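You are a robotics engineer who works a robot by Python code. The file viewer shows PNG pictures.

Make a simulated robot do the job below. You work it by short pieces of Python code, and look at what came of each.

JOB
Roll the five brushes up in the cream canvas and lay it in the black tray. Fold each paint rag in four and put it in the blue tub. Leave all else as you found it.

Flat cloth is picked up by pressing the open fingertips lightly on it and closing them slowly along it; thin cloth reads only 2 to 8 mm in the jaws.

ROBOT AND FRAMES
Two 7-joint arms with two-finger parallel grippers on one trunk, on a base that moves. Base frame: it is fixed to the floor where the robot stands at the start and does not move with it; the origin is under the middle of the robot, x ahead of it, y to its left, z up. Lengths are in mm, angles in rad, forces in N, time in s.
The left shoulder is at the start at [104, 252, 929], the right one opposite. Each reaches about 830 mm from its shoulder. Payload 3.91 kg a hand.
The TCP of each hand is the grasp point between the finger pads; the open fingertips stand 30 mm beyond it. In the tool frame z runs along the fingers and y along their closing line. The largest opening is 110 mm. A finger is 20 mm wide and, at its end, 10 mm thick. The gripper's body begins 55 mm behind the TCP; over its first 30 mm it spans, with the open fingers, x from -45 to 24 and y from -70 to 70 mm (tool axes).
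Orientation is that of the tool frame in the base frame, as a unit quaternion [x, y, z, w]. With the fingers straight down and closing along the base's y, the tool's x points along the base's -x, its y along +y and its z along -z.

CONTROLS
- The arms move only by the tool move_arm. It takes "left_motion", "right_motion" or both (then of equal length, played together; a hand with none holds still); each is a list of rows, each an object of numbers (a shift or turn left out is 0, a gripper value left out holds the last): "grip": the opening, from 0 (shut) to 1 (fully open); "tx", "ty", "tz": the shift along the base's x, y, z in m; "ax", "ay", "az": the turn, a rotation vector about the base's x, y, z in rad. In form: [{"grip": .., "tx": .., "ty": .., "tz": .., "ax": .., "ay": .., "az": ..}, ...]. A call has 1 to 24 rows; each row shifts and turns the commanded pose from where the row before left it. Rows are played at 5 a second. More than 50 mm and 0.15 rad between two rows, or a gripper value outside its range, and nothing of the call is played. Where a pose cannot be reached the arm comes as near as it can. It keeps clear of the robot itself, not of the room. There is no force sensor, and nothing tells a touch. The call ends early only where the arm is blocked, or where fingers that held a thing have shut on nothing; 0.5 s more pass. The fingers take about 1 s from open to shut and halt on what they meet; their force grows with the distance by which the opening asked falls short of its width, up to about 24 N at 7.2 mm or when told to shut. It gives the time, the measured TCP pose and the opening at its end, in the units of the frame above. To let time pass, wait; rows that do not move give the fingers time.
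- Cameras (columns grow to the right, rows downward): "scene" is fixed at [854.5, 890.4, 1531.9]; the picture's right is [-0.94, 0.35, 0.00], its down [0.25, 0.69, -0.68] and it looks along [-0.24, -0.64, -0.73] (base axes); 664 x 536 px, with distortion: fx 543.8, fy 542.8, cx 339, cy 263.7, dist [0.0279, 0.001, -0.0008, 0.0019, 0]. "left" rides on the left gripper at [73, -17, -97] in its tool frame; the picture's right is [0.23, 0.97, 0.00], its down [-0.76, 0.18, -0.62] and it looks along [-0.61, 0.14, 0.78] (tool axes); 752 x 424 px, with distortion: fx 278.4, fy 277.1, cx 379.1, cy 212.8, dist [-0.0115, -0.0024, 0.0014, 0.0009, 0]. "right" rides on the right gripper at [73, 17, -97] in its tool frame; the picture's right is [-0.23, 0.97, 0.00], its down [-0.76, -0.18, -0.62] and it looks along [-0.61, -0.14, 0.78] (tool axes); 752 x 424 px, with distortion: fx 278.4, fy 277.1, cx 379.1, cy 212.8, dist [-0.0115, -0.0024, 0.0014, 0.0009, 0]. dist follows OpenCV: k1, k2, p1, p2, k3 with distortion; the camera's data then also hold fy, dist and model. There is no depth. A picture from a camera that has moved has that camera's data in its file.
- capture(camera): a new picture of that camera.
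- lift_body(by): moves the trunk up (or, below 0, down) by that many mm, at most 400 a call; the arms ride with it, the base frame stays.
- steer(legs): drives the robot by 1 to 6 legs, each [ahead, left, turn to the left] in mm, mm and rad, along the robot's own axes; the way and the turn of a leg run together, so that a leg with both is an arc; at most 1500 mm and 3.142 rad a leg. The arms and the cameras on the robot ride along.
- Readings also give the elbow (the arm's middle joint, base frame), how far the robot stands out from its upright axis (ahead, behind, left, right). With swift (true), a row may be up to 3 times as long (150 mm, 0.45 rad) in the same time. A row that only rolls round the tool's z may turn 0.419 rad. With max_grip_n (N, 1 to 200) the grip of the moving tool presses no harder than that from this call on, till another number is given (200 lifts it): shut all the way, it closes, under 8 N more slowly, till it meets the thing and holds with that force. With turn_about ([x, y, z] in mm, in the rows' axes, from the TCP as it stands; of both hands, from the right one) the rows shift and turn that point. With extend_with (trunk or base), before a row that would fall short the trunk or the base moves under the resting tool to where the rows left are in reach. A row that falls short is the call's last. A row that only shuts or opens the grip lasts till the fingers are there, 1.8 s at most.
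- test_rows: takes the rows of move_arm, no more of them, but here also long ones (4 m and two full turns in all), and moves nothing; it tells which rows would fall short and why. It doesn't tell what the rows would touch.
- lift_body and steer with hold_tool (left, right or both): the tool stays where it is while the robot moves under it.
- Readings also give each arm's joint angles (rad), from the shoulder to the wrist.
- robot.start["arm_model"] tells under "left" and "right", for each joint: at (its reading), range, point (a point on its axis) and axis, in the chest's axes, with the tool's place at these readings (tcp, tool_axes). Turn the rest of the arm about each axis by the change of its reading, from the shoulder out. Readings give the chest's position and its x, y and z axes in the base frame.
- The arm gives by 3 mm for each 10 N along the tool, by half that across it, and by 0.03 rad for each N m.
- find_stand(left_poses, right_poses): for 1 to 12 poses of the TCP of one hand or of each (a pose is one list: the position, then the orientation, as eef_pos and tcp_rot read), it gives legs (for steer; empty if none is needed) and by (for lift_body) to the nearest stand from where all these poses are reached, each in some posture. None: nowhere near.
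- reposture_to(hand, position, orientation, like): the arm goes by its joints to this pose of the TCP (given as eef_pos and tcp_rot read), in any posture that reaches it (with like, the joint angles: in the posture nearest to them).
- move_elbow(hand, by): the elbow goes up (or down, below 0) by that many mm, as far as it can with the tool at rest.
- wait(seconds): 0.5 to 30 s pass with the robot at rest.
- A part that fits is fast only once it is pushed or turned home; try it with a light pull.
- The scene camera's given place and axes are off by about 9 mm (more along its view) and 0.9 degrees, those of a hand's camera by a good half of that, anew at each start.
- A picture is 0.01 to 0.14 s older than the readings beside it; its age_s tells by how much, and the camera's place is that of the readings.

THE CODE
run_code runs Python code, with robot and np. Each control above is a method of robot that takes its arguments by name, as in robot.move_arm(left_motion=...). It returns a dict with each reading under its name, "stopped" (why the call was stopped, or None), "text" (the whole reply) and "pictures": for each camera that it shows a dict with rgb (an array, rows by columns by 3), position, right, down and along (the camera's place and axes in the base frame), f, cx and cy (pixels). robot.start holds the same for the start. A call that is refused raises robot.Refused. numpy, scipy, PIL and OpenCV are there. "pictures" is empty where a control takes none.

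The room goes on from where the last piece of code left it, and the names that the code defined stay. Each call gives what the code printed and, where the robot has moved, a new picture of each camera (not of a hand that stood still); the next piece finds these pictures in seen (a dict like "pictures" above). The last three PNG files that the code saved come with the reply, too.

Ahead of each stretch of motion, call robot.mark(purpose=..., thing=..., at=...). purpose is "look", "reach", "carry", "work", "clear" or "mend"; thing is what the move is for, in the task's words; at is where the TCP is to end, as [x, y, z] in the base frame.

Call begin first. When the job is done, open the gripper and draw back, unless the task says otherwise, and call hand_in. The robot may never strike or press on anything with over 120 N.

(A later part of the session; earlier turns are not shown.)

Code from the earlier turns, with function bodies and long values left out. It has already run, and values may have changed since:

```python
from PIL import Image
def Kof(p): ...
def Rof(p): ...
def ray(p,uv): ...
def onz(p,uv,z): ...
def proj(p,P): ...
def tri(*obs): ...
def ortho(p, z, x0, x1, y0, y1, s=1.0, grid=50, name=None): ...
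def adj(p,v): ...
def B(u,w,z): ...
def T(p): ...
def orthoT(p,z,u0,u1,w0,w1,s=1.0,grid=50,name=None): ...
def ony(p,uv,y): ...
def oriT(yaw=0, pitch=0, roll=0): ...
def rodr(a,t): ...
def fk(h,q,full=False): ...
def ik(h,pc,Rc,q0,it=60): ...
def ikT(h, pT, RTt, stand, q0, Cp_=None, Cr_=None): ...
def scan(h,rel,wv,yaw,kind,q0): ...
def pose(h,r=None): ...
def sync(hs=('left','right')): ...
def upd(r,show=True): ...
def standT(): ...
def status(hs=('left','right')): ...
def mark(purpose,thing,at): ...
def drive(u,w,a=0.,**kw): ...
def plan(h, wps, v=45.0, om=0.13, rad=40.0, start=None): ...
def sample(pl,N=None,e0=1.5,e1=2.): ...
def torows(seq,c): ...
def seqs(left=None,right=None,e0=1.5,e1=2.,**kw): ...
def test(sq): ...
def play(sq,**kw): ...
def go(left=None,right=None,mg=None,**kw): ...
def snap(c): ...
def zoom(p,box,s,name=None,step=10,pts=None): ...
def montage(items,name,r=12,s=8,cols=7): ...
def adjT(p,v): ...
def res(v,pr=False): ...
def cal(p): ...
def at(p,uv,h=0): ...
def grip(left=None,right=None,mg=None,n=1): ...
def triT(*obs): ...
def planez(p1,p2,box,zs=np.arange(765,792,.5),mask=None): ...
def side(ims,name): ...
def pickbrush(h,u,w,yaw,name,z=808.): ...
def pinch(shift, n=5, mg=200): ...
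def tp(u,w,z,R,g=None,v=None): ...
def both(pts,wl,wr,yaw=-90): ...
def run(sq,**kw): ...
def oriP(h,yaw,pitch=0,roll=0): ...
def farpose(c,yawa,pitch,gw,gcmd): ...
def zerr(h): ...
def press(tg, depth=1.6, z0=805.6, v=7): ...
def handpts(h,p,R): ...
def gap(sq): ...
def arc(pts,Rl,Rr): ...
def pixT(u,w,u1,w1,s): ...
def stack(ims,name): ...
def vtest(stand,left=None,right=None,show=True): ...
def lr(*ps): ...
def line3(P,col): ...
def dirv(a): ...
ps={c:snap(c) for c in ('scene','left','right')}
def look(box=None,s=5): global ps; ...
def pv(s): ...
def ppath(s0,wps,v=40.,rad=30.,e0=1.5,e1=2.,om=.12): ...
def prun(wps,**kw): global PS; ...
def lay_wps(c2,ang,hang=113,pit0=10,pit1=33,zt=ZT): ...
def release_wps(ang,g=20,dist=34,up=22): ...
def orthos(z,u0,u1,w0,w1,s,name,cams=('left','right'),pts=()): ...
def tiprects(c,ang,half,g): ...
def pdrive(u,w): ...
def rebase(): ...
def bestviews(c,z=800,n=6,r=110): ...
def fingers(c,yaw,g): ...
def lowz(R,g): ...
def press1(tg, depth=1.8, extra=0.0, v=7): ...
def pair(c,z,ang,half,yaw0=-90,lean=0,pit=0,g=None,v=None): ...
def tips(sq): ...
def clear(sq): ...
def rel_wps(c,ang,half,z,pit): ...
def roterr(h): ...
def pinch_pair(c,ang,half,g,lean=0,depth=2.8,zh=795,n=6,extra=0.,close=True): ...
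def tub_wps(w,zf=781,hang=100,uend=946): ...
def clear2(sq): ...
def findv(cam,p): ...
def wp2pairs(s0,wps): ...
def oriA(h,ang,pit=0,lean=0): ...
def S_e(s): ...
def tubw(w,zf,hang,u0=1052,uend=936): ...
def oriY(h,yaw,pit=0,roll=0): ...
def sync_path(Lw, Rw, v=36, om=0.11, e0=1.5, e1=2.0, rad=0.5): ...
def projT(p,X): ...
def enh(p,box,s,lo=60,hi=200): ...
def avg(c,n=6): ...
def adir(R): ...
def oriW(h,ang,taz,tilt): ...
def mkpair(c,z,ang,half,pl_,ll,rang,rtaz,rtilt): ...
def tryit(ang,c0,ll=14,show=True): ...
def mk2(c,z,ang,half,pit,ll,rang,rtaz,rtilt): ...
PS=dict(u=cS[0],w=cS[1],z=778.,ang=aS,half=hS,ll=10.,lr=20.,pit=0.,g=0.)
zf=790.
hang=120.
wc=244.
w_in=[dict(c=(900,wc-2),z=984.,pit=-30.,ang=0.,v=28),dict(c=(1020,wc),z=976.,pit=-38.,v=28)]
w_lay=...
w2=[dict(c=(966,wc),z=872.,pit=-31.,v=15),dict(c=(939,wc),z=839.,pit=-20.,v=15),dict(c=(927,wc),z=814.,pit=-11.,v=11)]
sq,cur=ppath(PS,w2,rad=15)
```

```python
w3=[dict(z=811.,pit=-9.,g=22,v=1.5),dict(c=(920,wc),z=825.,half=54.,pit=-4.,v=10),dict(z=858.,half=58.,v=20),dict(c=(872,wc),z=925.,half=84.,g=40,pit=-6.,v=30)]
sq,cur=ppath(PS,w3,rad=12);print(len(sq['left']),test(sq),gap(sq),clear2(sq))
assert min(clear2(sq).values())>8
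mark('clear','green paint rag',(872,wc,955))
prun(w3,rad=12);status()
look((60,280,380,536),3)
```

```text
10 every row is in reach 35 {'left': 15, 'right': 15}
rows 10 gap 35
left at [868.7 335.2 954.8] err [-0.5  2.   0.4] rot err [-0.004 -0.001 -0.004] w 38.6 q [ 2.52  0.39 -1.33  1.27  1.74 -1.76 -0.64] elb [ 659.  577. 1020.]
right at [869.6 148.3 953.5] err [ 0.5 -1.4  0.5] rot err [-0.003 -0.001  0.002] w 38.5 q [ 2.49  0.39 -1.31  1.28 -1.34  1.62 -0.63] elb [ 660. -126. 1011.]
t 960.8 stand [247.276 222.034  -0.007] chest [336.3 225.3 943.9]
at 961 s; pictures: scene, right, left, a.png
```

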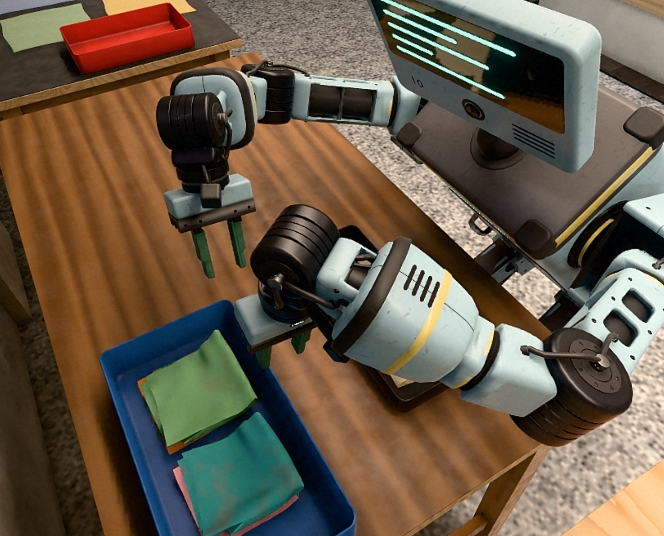

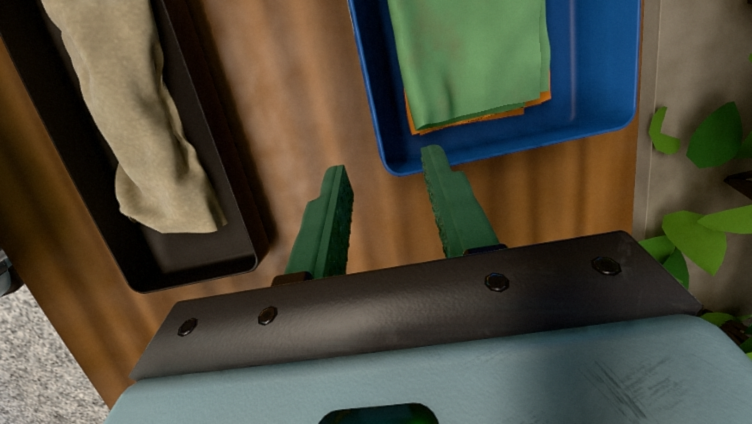

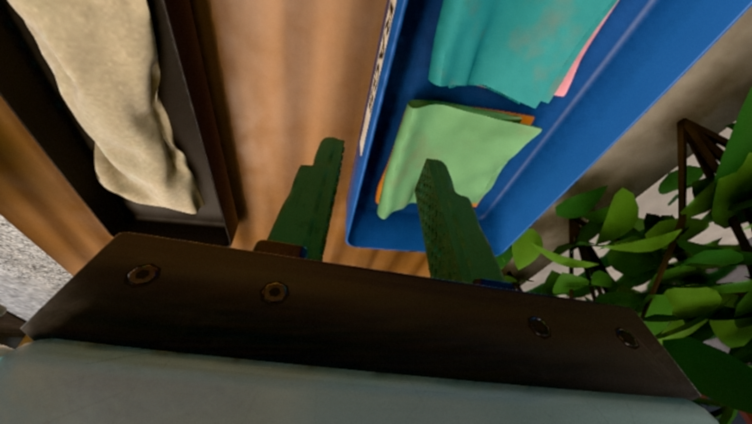

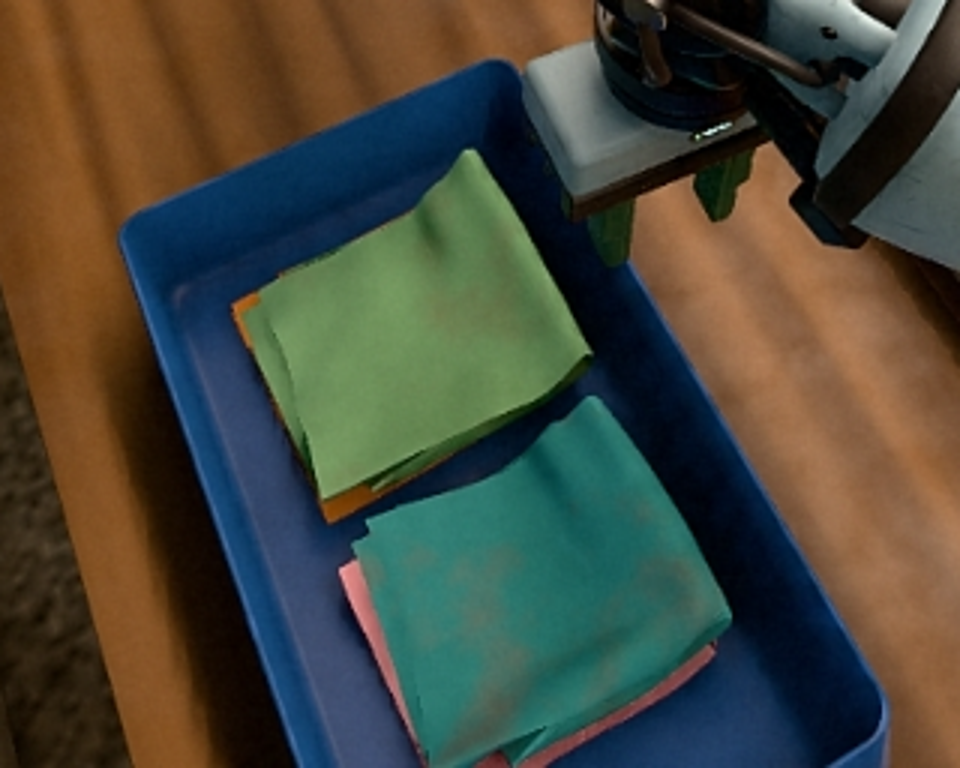

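```python
pc=avg('scene');pl=avg('left');pr=avg('right')
side([zoom(pl,(360,80,560,240),4,None,step=20),zoom(pr,(380,0,570,150),4,None,step=20)],'b.png')
zoom(pc,(125,320,275,460),6.5,'a.png',step=10)
```

```text
at 961 s; pictures: b.png, a.png
```

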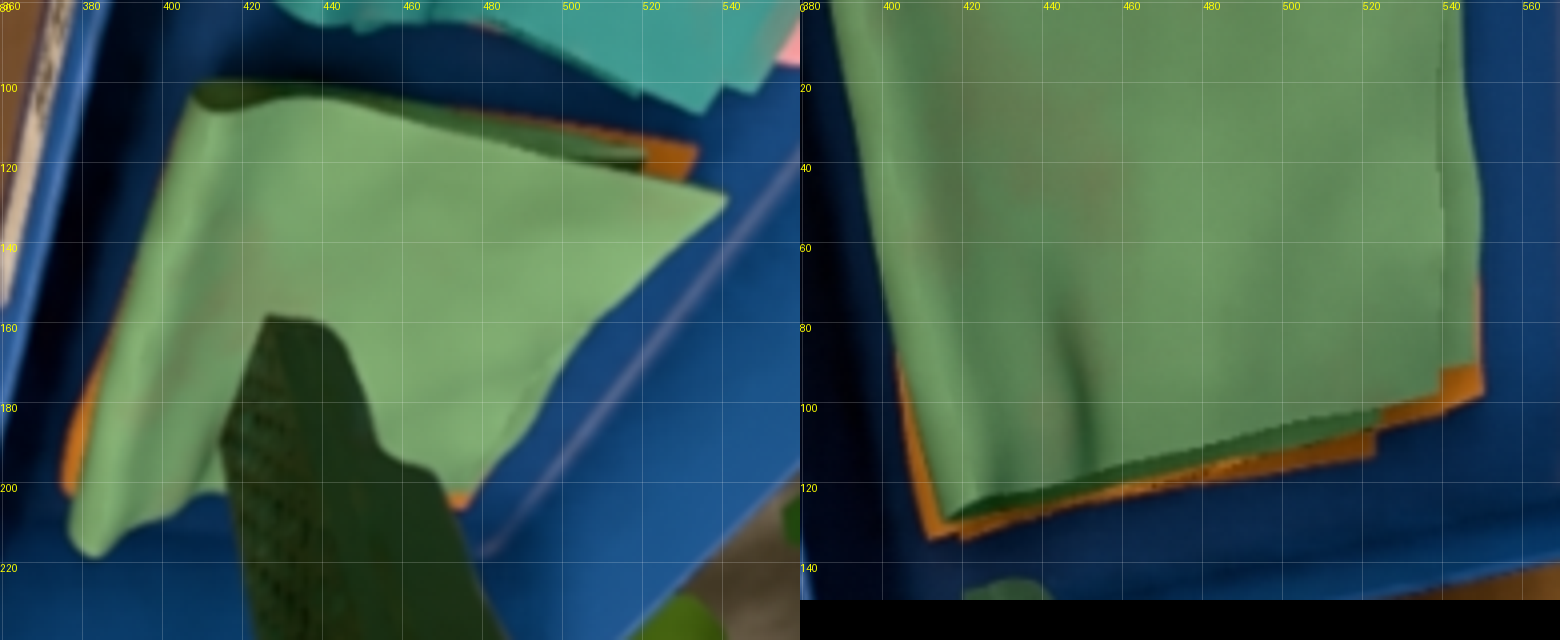

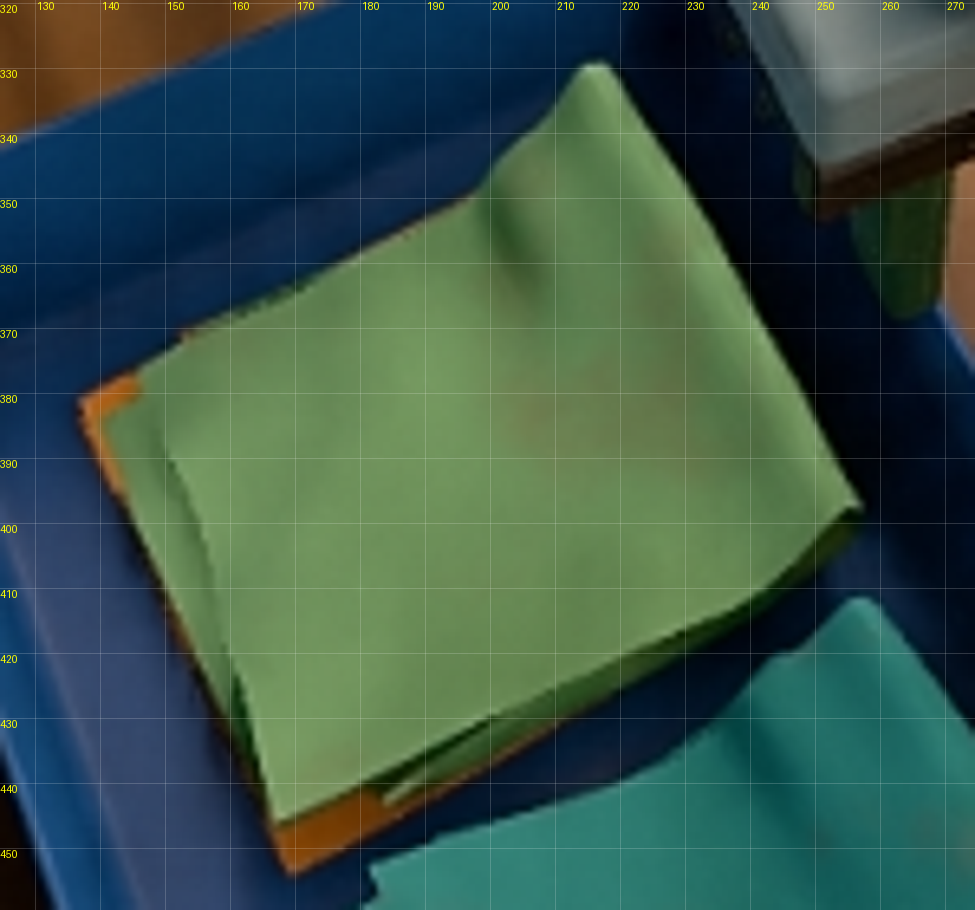

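```python
print('fold right',triT((pc,(216,329.5)),(pl,(382,218)),(pr,(417,128))))
print('fold left',triT((pc,(256.5,397.5)),(pl,(411,107))))
print('far left top',triT((pc,(166.5,446.5)),(pl,(541,129))))
print('far left low',triT((pc,(183.5,443)),(pl,(520,118))))
print('far right top',triT((pc,(145.5,377)),(pr,(539,97.5))),triT((pc,(140,384.5)),(pr,(549,90))))
print('orange far right',triT((pc,(137,381)),(pr,(550,98))))
```

```text
fold right (array([913.6, 173.1, 824.4]), [1.6, 2.4, 3.4])
fold left (array([909.6, 309. , 813.6]), [1.1, 1.1])
far left top (array([1046.5,  306.7,  803.4]), [1.1, 1.1])
far left low (array([1025. ,  309.2,  794.3]), [1.1, 1.1])
far right top (array([1038.3,  174. ,  787.9]), [0.5, 0.5]) (array([1050.2,  179.1,  783.9]), [0.2, 0.2])
orange far right (array([1051.8,  171. ,  783.6]), [0.6, 0.6])
at 961 s; pictures: none, as the robot has not moved
```

```python
w4=[dict(c=(926,241),z=862.,half=55.,pit=-3.,g=10,v=30),dict(c=(923,241),z=826.,v=18),dict(c=(918,241),z=797.,v=8)]
w5=[dict(z=812.,v=8),dict(z=862.,half=58.,v=22),dict(c=(862,241),z=940.,half=90.,g=40,pit=-6.,v=30)]
sq,cur=ppath(PS,w4,rad=15);print(len(sq['left']),test(sq),gap(sq),clear2(sq))
assert min(clear2(sq).values())>8
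mark('work','green paint rag (press the fold flat)',(918,241,827))
prun(w4,rad=15);status()
mark('clear','green paint rag',(862,241,970))
prun(w5,rad=12);status()
pc=avg('scene');pl=avg('left');pr=avg('right')
side([zoom(pl,(360,20,620,240),3,None,step=20),zoom(pr,(380,0,600,150),3.5,None,step=20)],'b.png')
zoom(pc,(110,310,330,536),4.2,'a.png',step=10)
```

```text
11 every row is in reach 49 {'left': 11, 'right': 11}
rows 11 gap 49
left at [916.1 303.2 827.5] err [-0.6  2.   1. ] rot err [-0.004  0.001 -0.004] w 9.2 q [ 2.33  0.27 -1.42  1.09  1.64 -1.6  -0.75] elb [680. 537. 958.]
right at [916.9 173.7 827. ] err [ 0.3 -2.1  1.8] rot err [ 0.003 -0.004  0.005] w 10.4 q [ 2.3   0.28 -1.38  1.1  -1.43  1.47 -0.76] elb [679. -90. 947.]
t 963.3 stand [247.276 222.034  -0.007] chest [336.4 225.3 942.4]
rows 10 gap 49
left at [858.8 338.  970. ] err [-0.4  1.8  0.6] rot err [-0.001  0.005 -0.001] w 38.4 q [ 2.56  0.41 -1.34  1.28  1.78 -1.78 -0.62] elb [ 654.  581. 1029.]
right at [859.3 139.  968.6] err [ 0.2 -1.7  0.6] rot err [ 0.004 -0.003 -0.   ] w 40.6 q [ 2.52  0.42 -1.3   1.31 -1.31  1.64 -0.61] elb [ 654. -136. 1017.]
t 966.0 stand [247.276 222.034  -0.007] chest [336.7 225.2 942.1]
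at 966 s; pictures: scene, right, left, b.png, a.png
```

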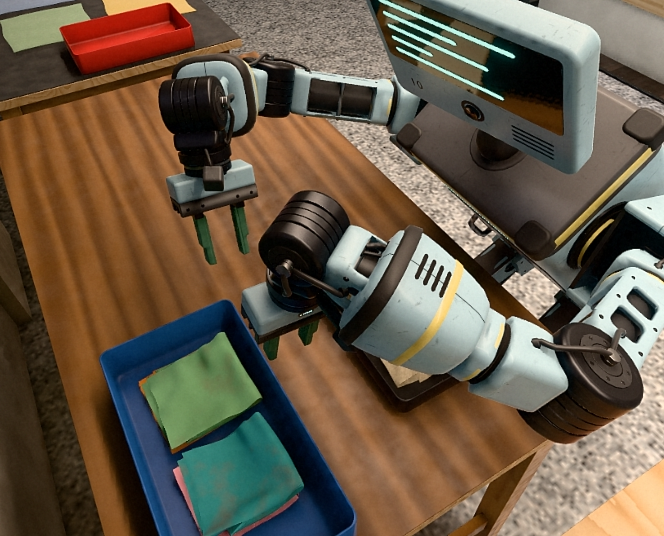

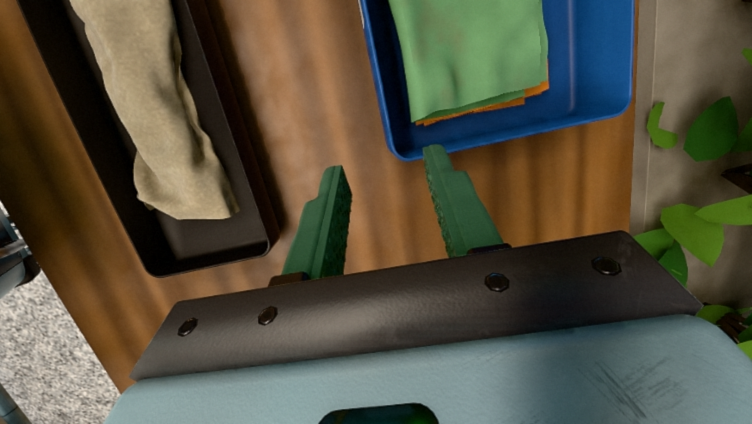

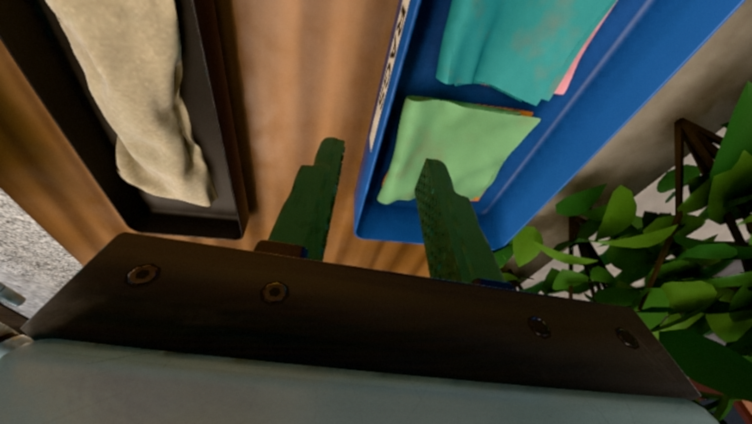

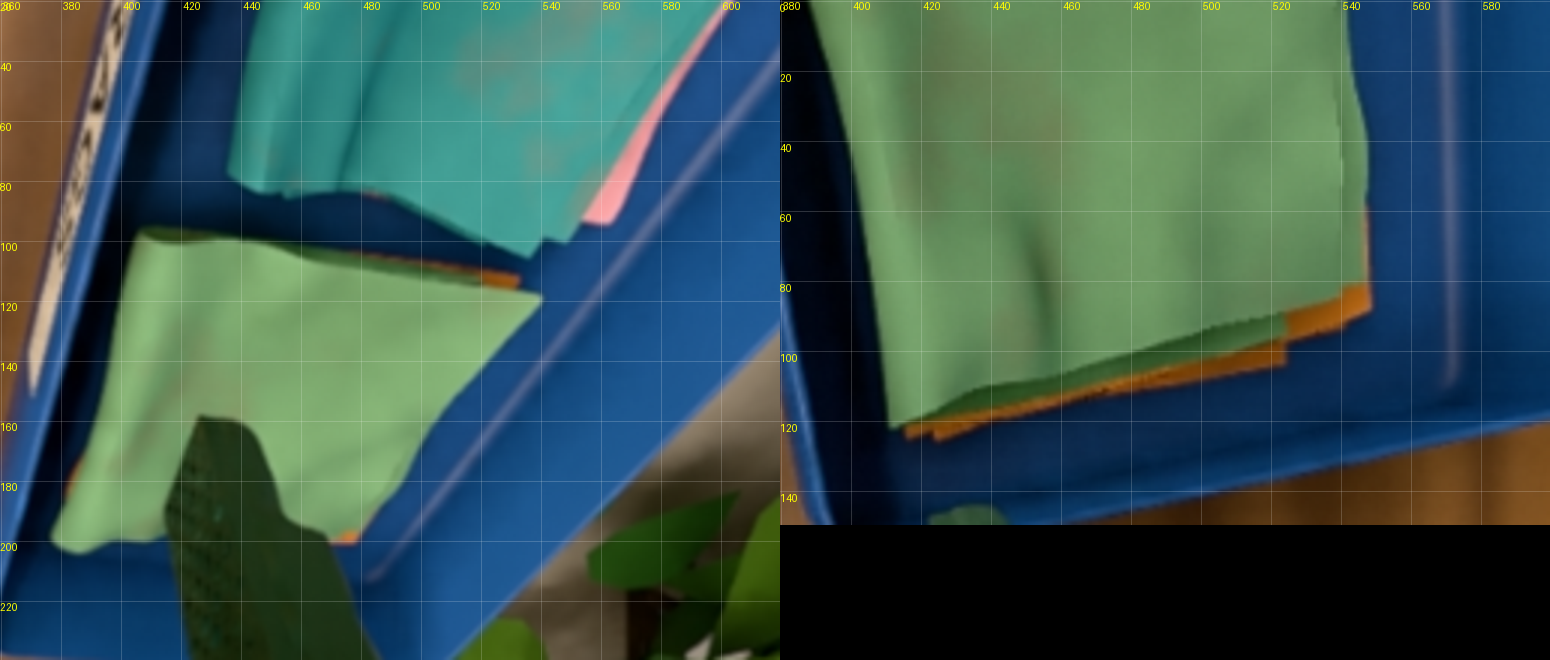

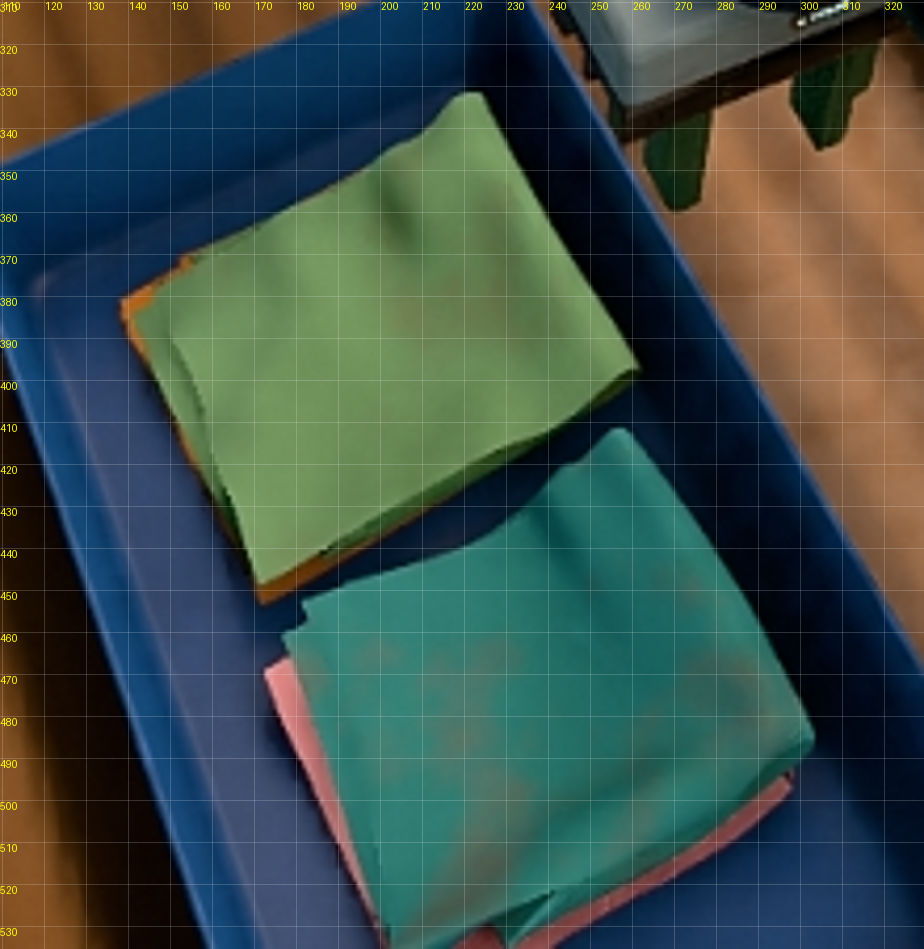

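```python
print('green fold right',triT((pc,(222,331.5)),(pl,(383,203)),(pr,(414,121))))
print('green fold left',triT((pc,(261,397.5)),(pl,(407,97))))
print('teal fold right',triT((pc,(256.5,411.5)),(pl,(447,84))),triT((pc,(244,420)),(pl,(455,85))))
print('teal far right',triT((pc,(181,452.5)),(pl,(536,105))),triT((pc,(176.5,461)),(pl,(548,100))))
print('pink far right',triT((pc,(172,469)),(pl,(563,94))))
```

```text
green fold right (array([906.4, 171. , 810.5]), [1.0, 3.4, 3.3])
green fold left (array([901.7, 304.4, 797.5]), [0.3, 0.3])
teal fold right (array([921. , 337. , 829.1]), [1.6, 1.6]) (array([938.8, 327.3, 804.1]), [0.7, 0.7])
teal far right (array([1032.6,  321.6,  795.1]), [0.5, 0.5]) (array([1042.2,  328.8,  793.8]), [0.9, 0.9])
pink far right (array([1050.8,  337.9,  796.4]), [0.6, 0.6])
at 966 s; pictures: none, as the robot has not moved
```

```python
RLp=oriA('left',0,-2,4)
Lw=[tp(928,350,868,RLp,10),tp(926,350,832,RLp,10,18),tp(919,350,799,RLp,10,8)]
sq=seqs(left=Lw,v=30,rad=15);print(len(sq['left']),test(sq),gap(sq),clear2(sq))
assert min(clear2(sq).values())>8 and gap(sq)>25
mark('work','teal paint rag (press the fold flat)',(919,350,829))
run(sq);status(('left',))
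sq=seqs(left=[tp(919,350,814,RLp,10,8),tp(917,352,866,RLp,10,22),tp(850,362,945,oriA('left',0,-6,8),45)],v=30,rad=12);print(test(sq),gap(sq))
mark('clear','teal paint rag',(850,362,975))
run(sq);status(('left',))
pc=avg('scene');pl=avg('left')
zoom(pl,(360,0,640,240),3.5,'b.png',step=20)
zoom(pc,(110,310,330,536),4.2,'a.png',step=10)
```

```text
12 every row is in reach 118 {'left': 13}
left at [918.4 353.4 829.5] err [0.1 1.3 0.6] rot err [-0.003  0.004 -0.003] w 9.2 q [ 2.37  0.33 -1.47  1.09  1.63 -1.67 -0.8 ] elb [676. 556. 966.]
t 968.8 stand [247.276 222.034  -0.007] chest [336.9 225.2 941.5]
every row is in reach 129
left at [846.6 367.2 975. ] err [-0.6  1.   0.4] rot err [-0.002  0.001 -0.002] w 46.1 q [ 2.57  0.48 -1.32  1.35  1.78 -1.84 -0.62] elb [ 647.  603. 1028.]
t 971.5 stand [247.276 222.034  -0.007] chest [336.9 225.2 941.4]
at 972 s; pictures: scene, left, b.png, a.png
```

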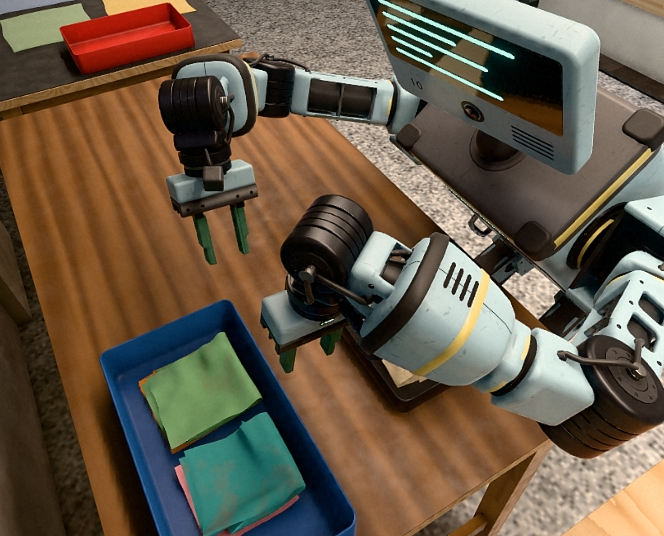

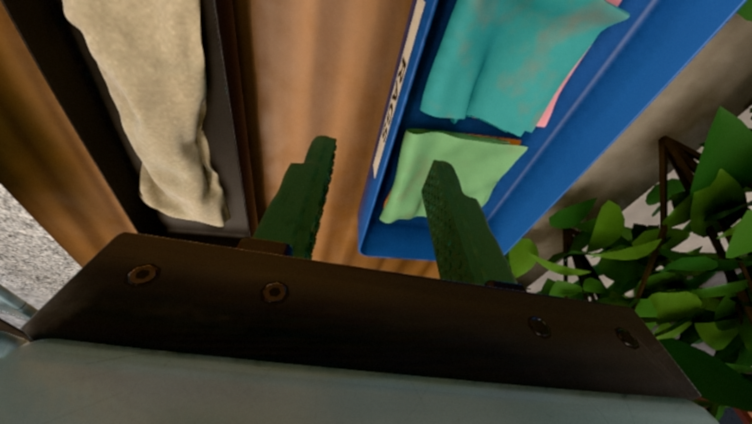

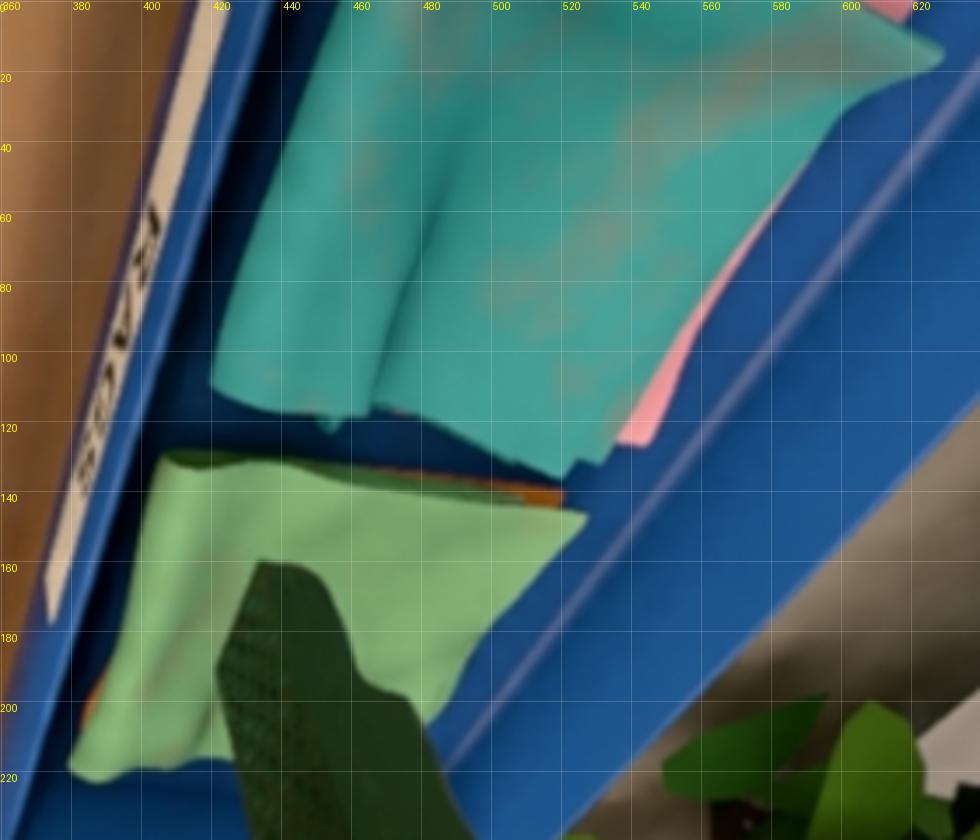

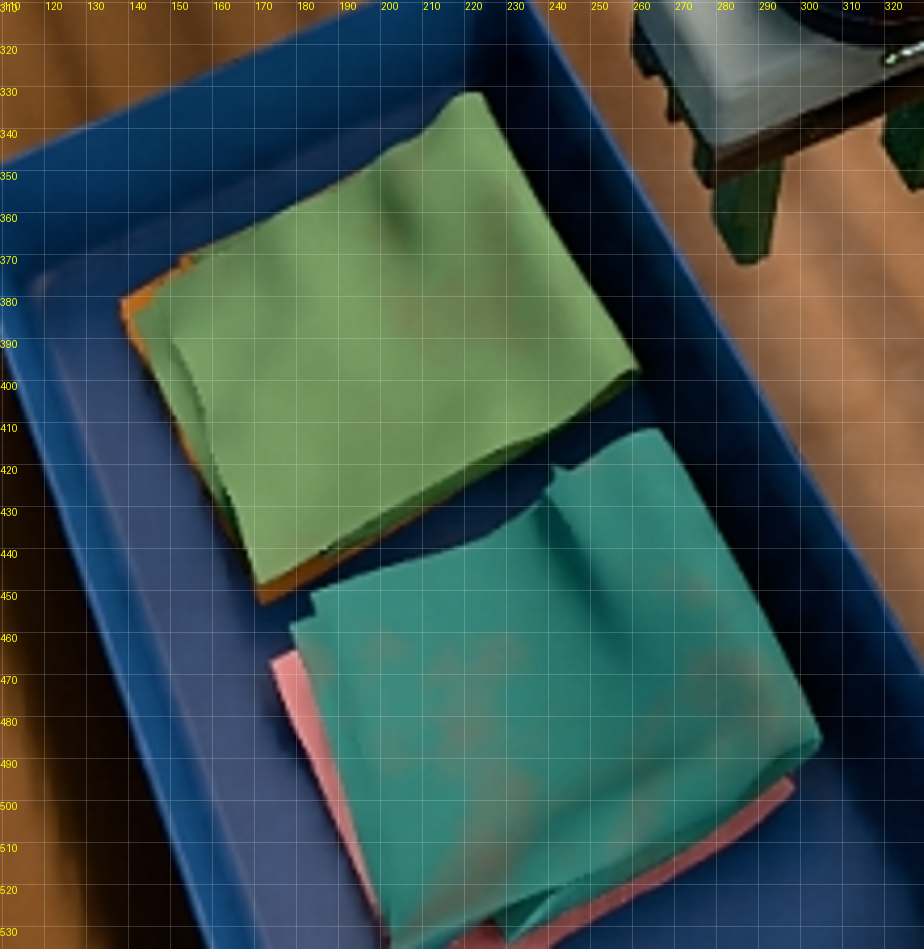

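```python
print('teal fold right',triT((pc,(265,411.5)),(pl,(421,110))))
print('teal far left',triT((pc,(201.5,535)),(pl,(629,15))))
Lw=[tp(770,440,985,oriA('left',0,-8,12),100)];Rw=[tp(770,10,985,oriA('right',0,-8,12),100)]
sq=seqs(left=Lw,right=Rw,v=34);print(len(sq['left']),test(sq),gap(sq),clear(sq))
mark('clear','blue tub and black tray',(770,440,1015))
run(sq);status()
pc=avg('scene');pl=avg('left');pr=avg('right')
zoom(pc,(60,190,520,536),2.2,'a.png',step=0)
```

```text
teal fold right (array([907.1, 331. , 803.2]), [0.3, 0.3])
teal far left (array([1045.7,  442. ,  805.5]), [0.7, 0.7])
7 every row is in reach 156 {'table': 223, 'tray': 188, 'tub': 181}
left at [ 765.8  447.5 1014.5] err [-0.4  1.3  0.4] rot err [-0.001  0.     0.002] w 100.2 q [ 2.61  0.79 -1.22  1.68  1.93 -1.88 -0.55] elb [ 588.  693. 1028.]
right at [ 765.9    2.1 1014.4] err [-0.1 -1.7  0.3] rot err [-0.    -0.002  0.005] w 99.8 q [ 2.64  0.79 -1.25  1.68 -1.21  1.86 -0.56] elb [ 584. -245. 1032.]
t 973.3 stand [247.276 222.034  -0.007] chest [336.5 225.3 942.8]
at 973 s; pictures: scene, right, left, a.png
```

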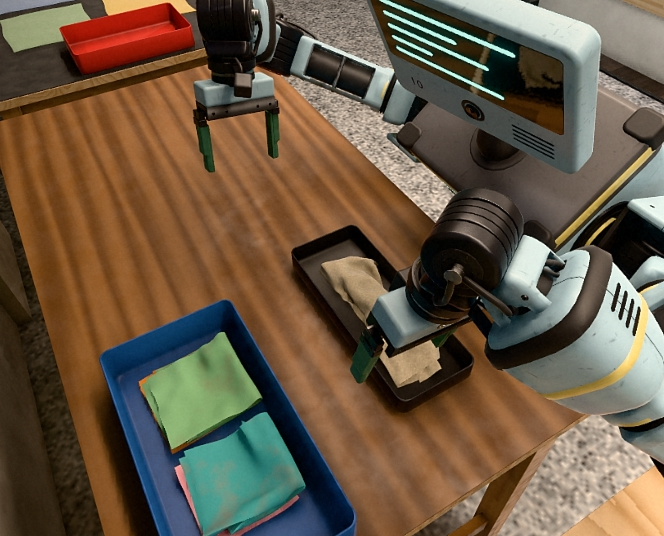

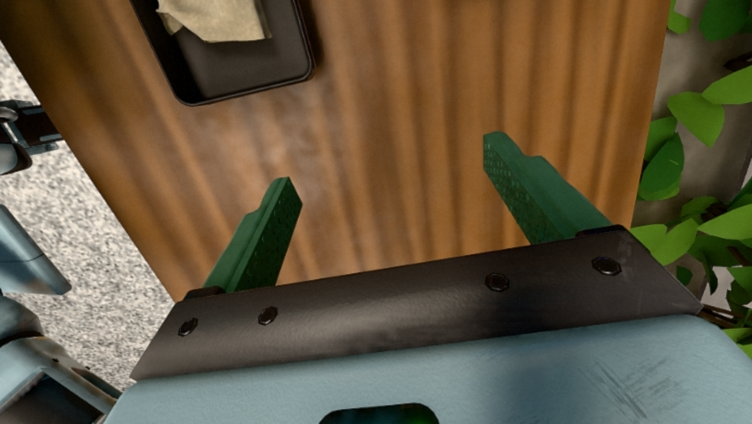

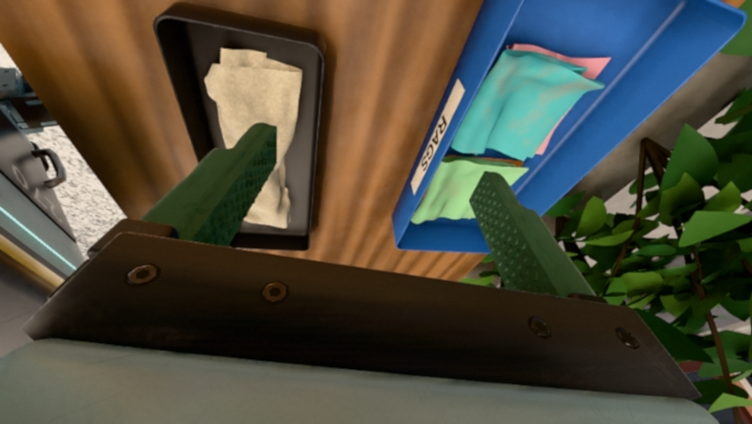

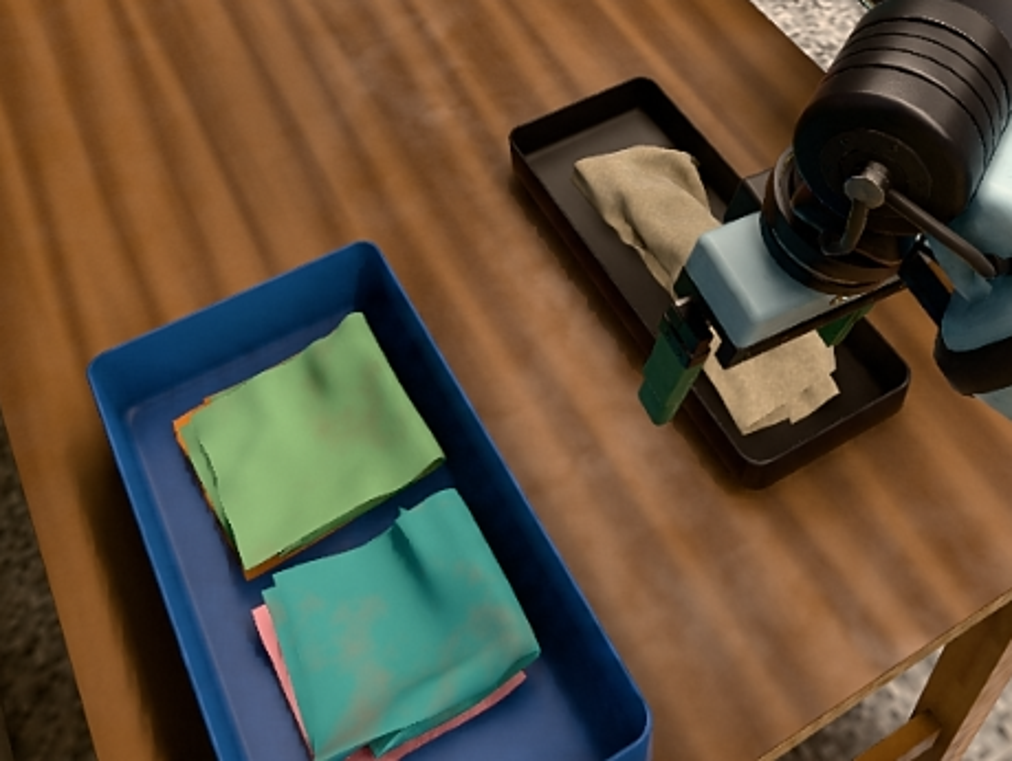

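```python
s0=robot.start['pictures']['scene']['rgb']
side([Image.fromarray(s0),Image.fromarray(pc['rgb'])],'a.png')
```

```text
at 973 s; pictures: a.png
```

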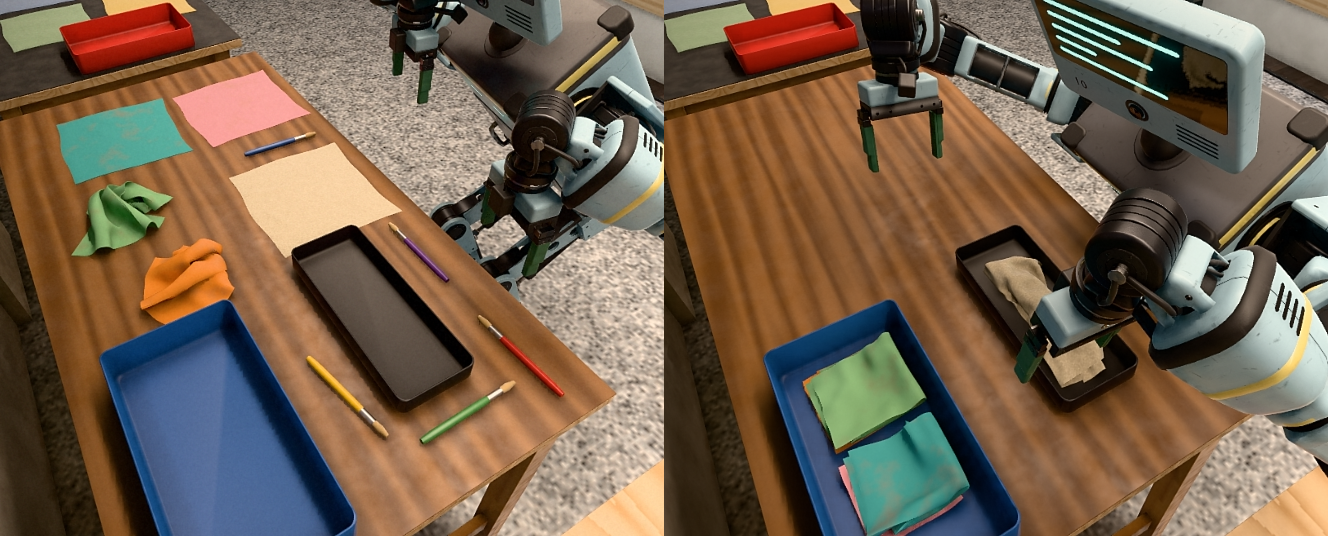

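Request:
hand_in()

```text
Handed in.
```

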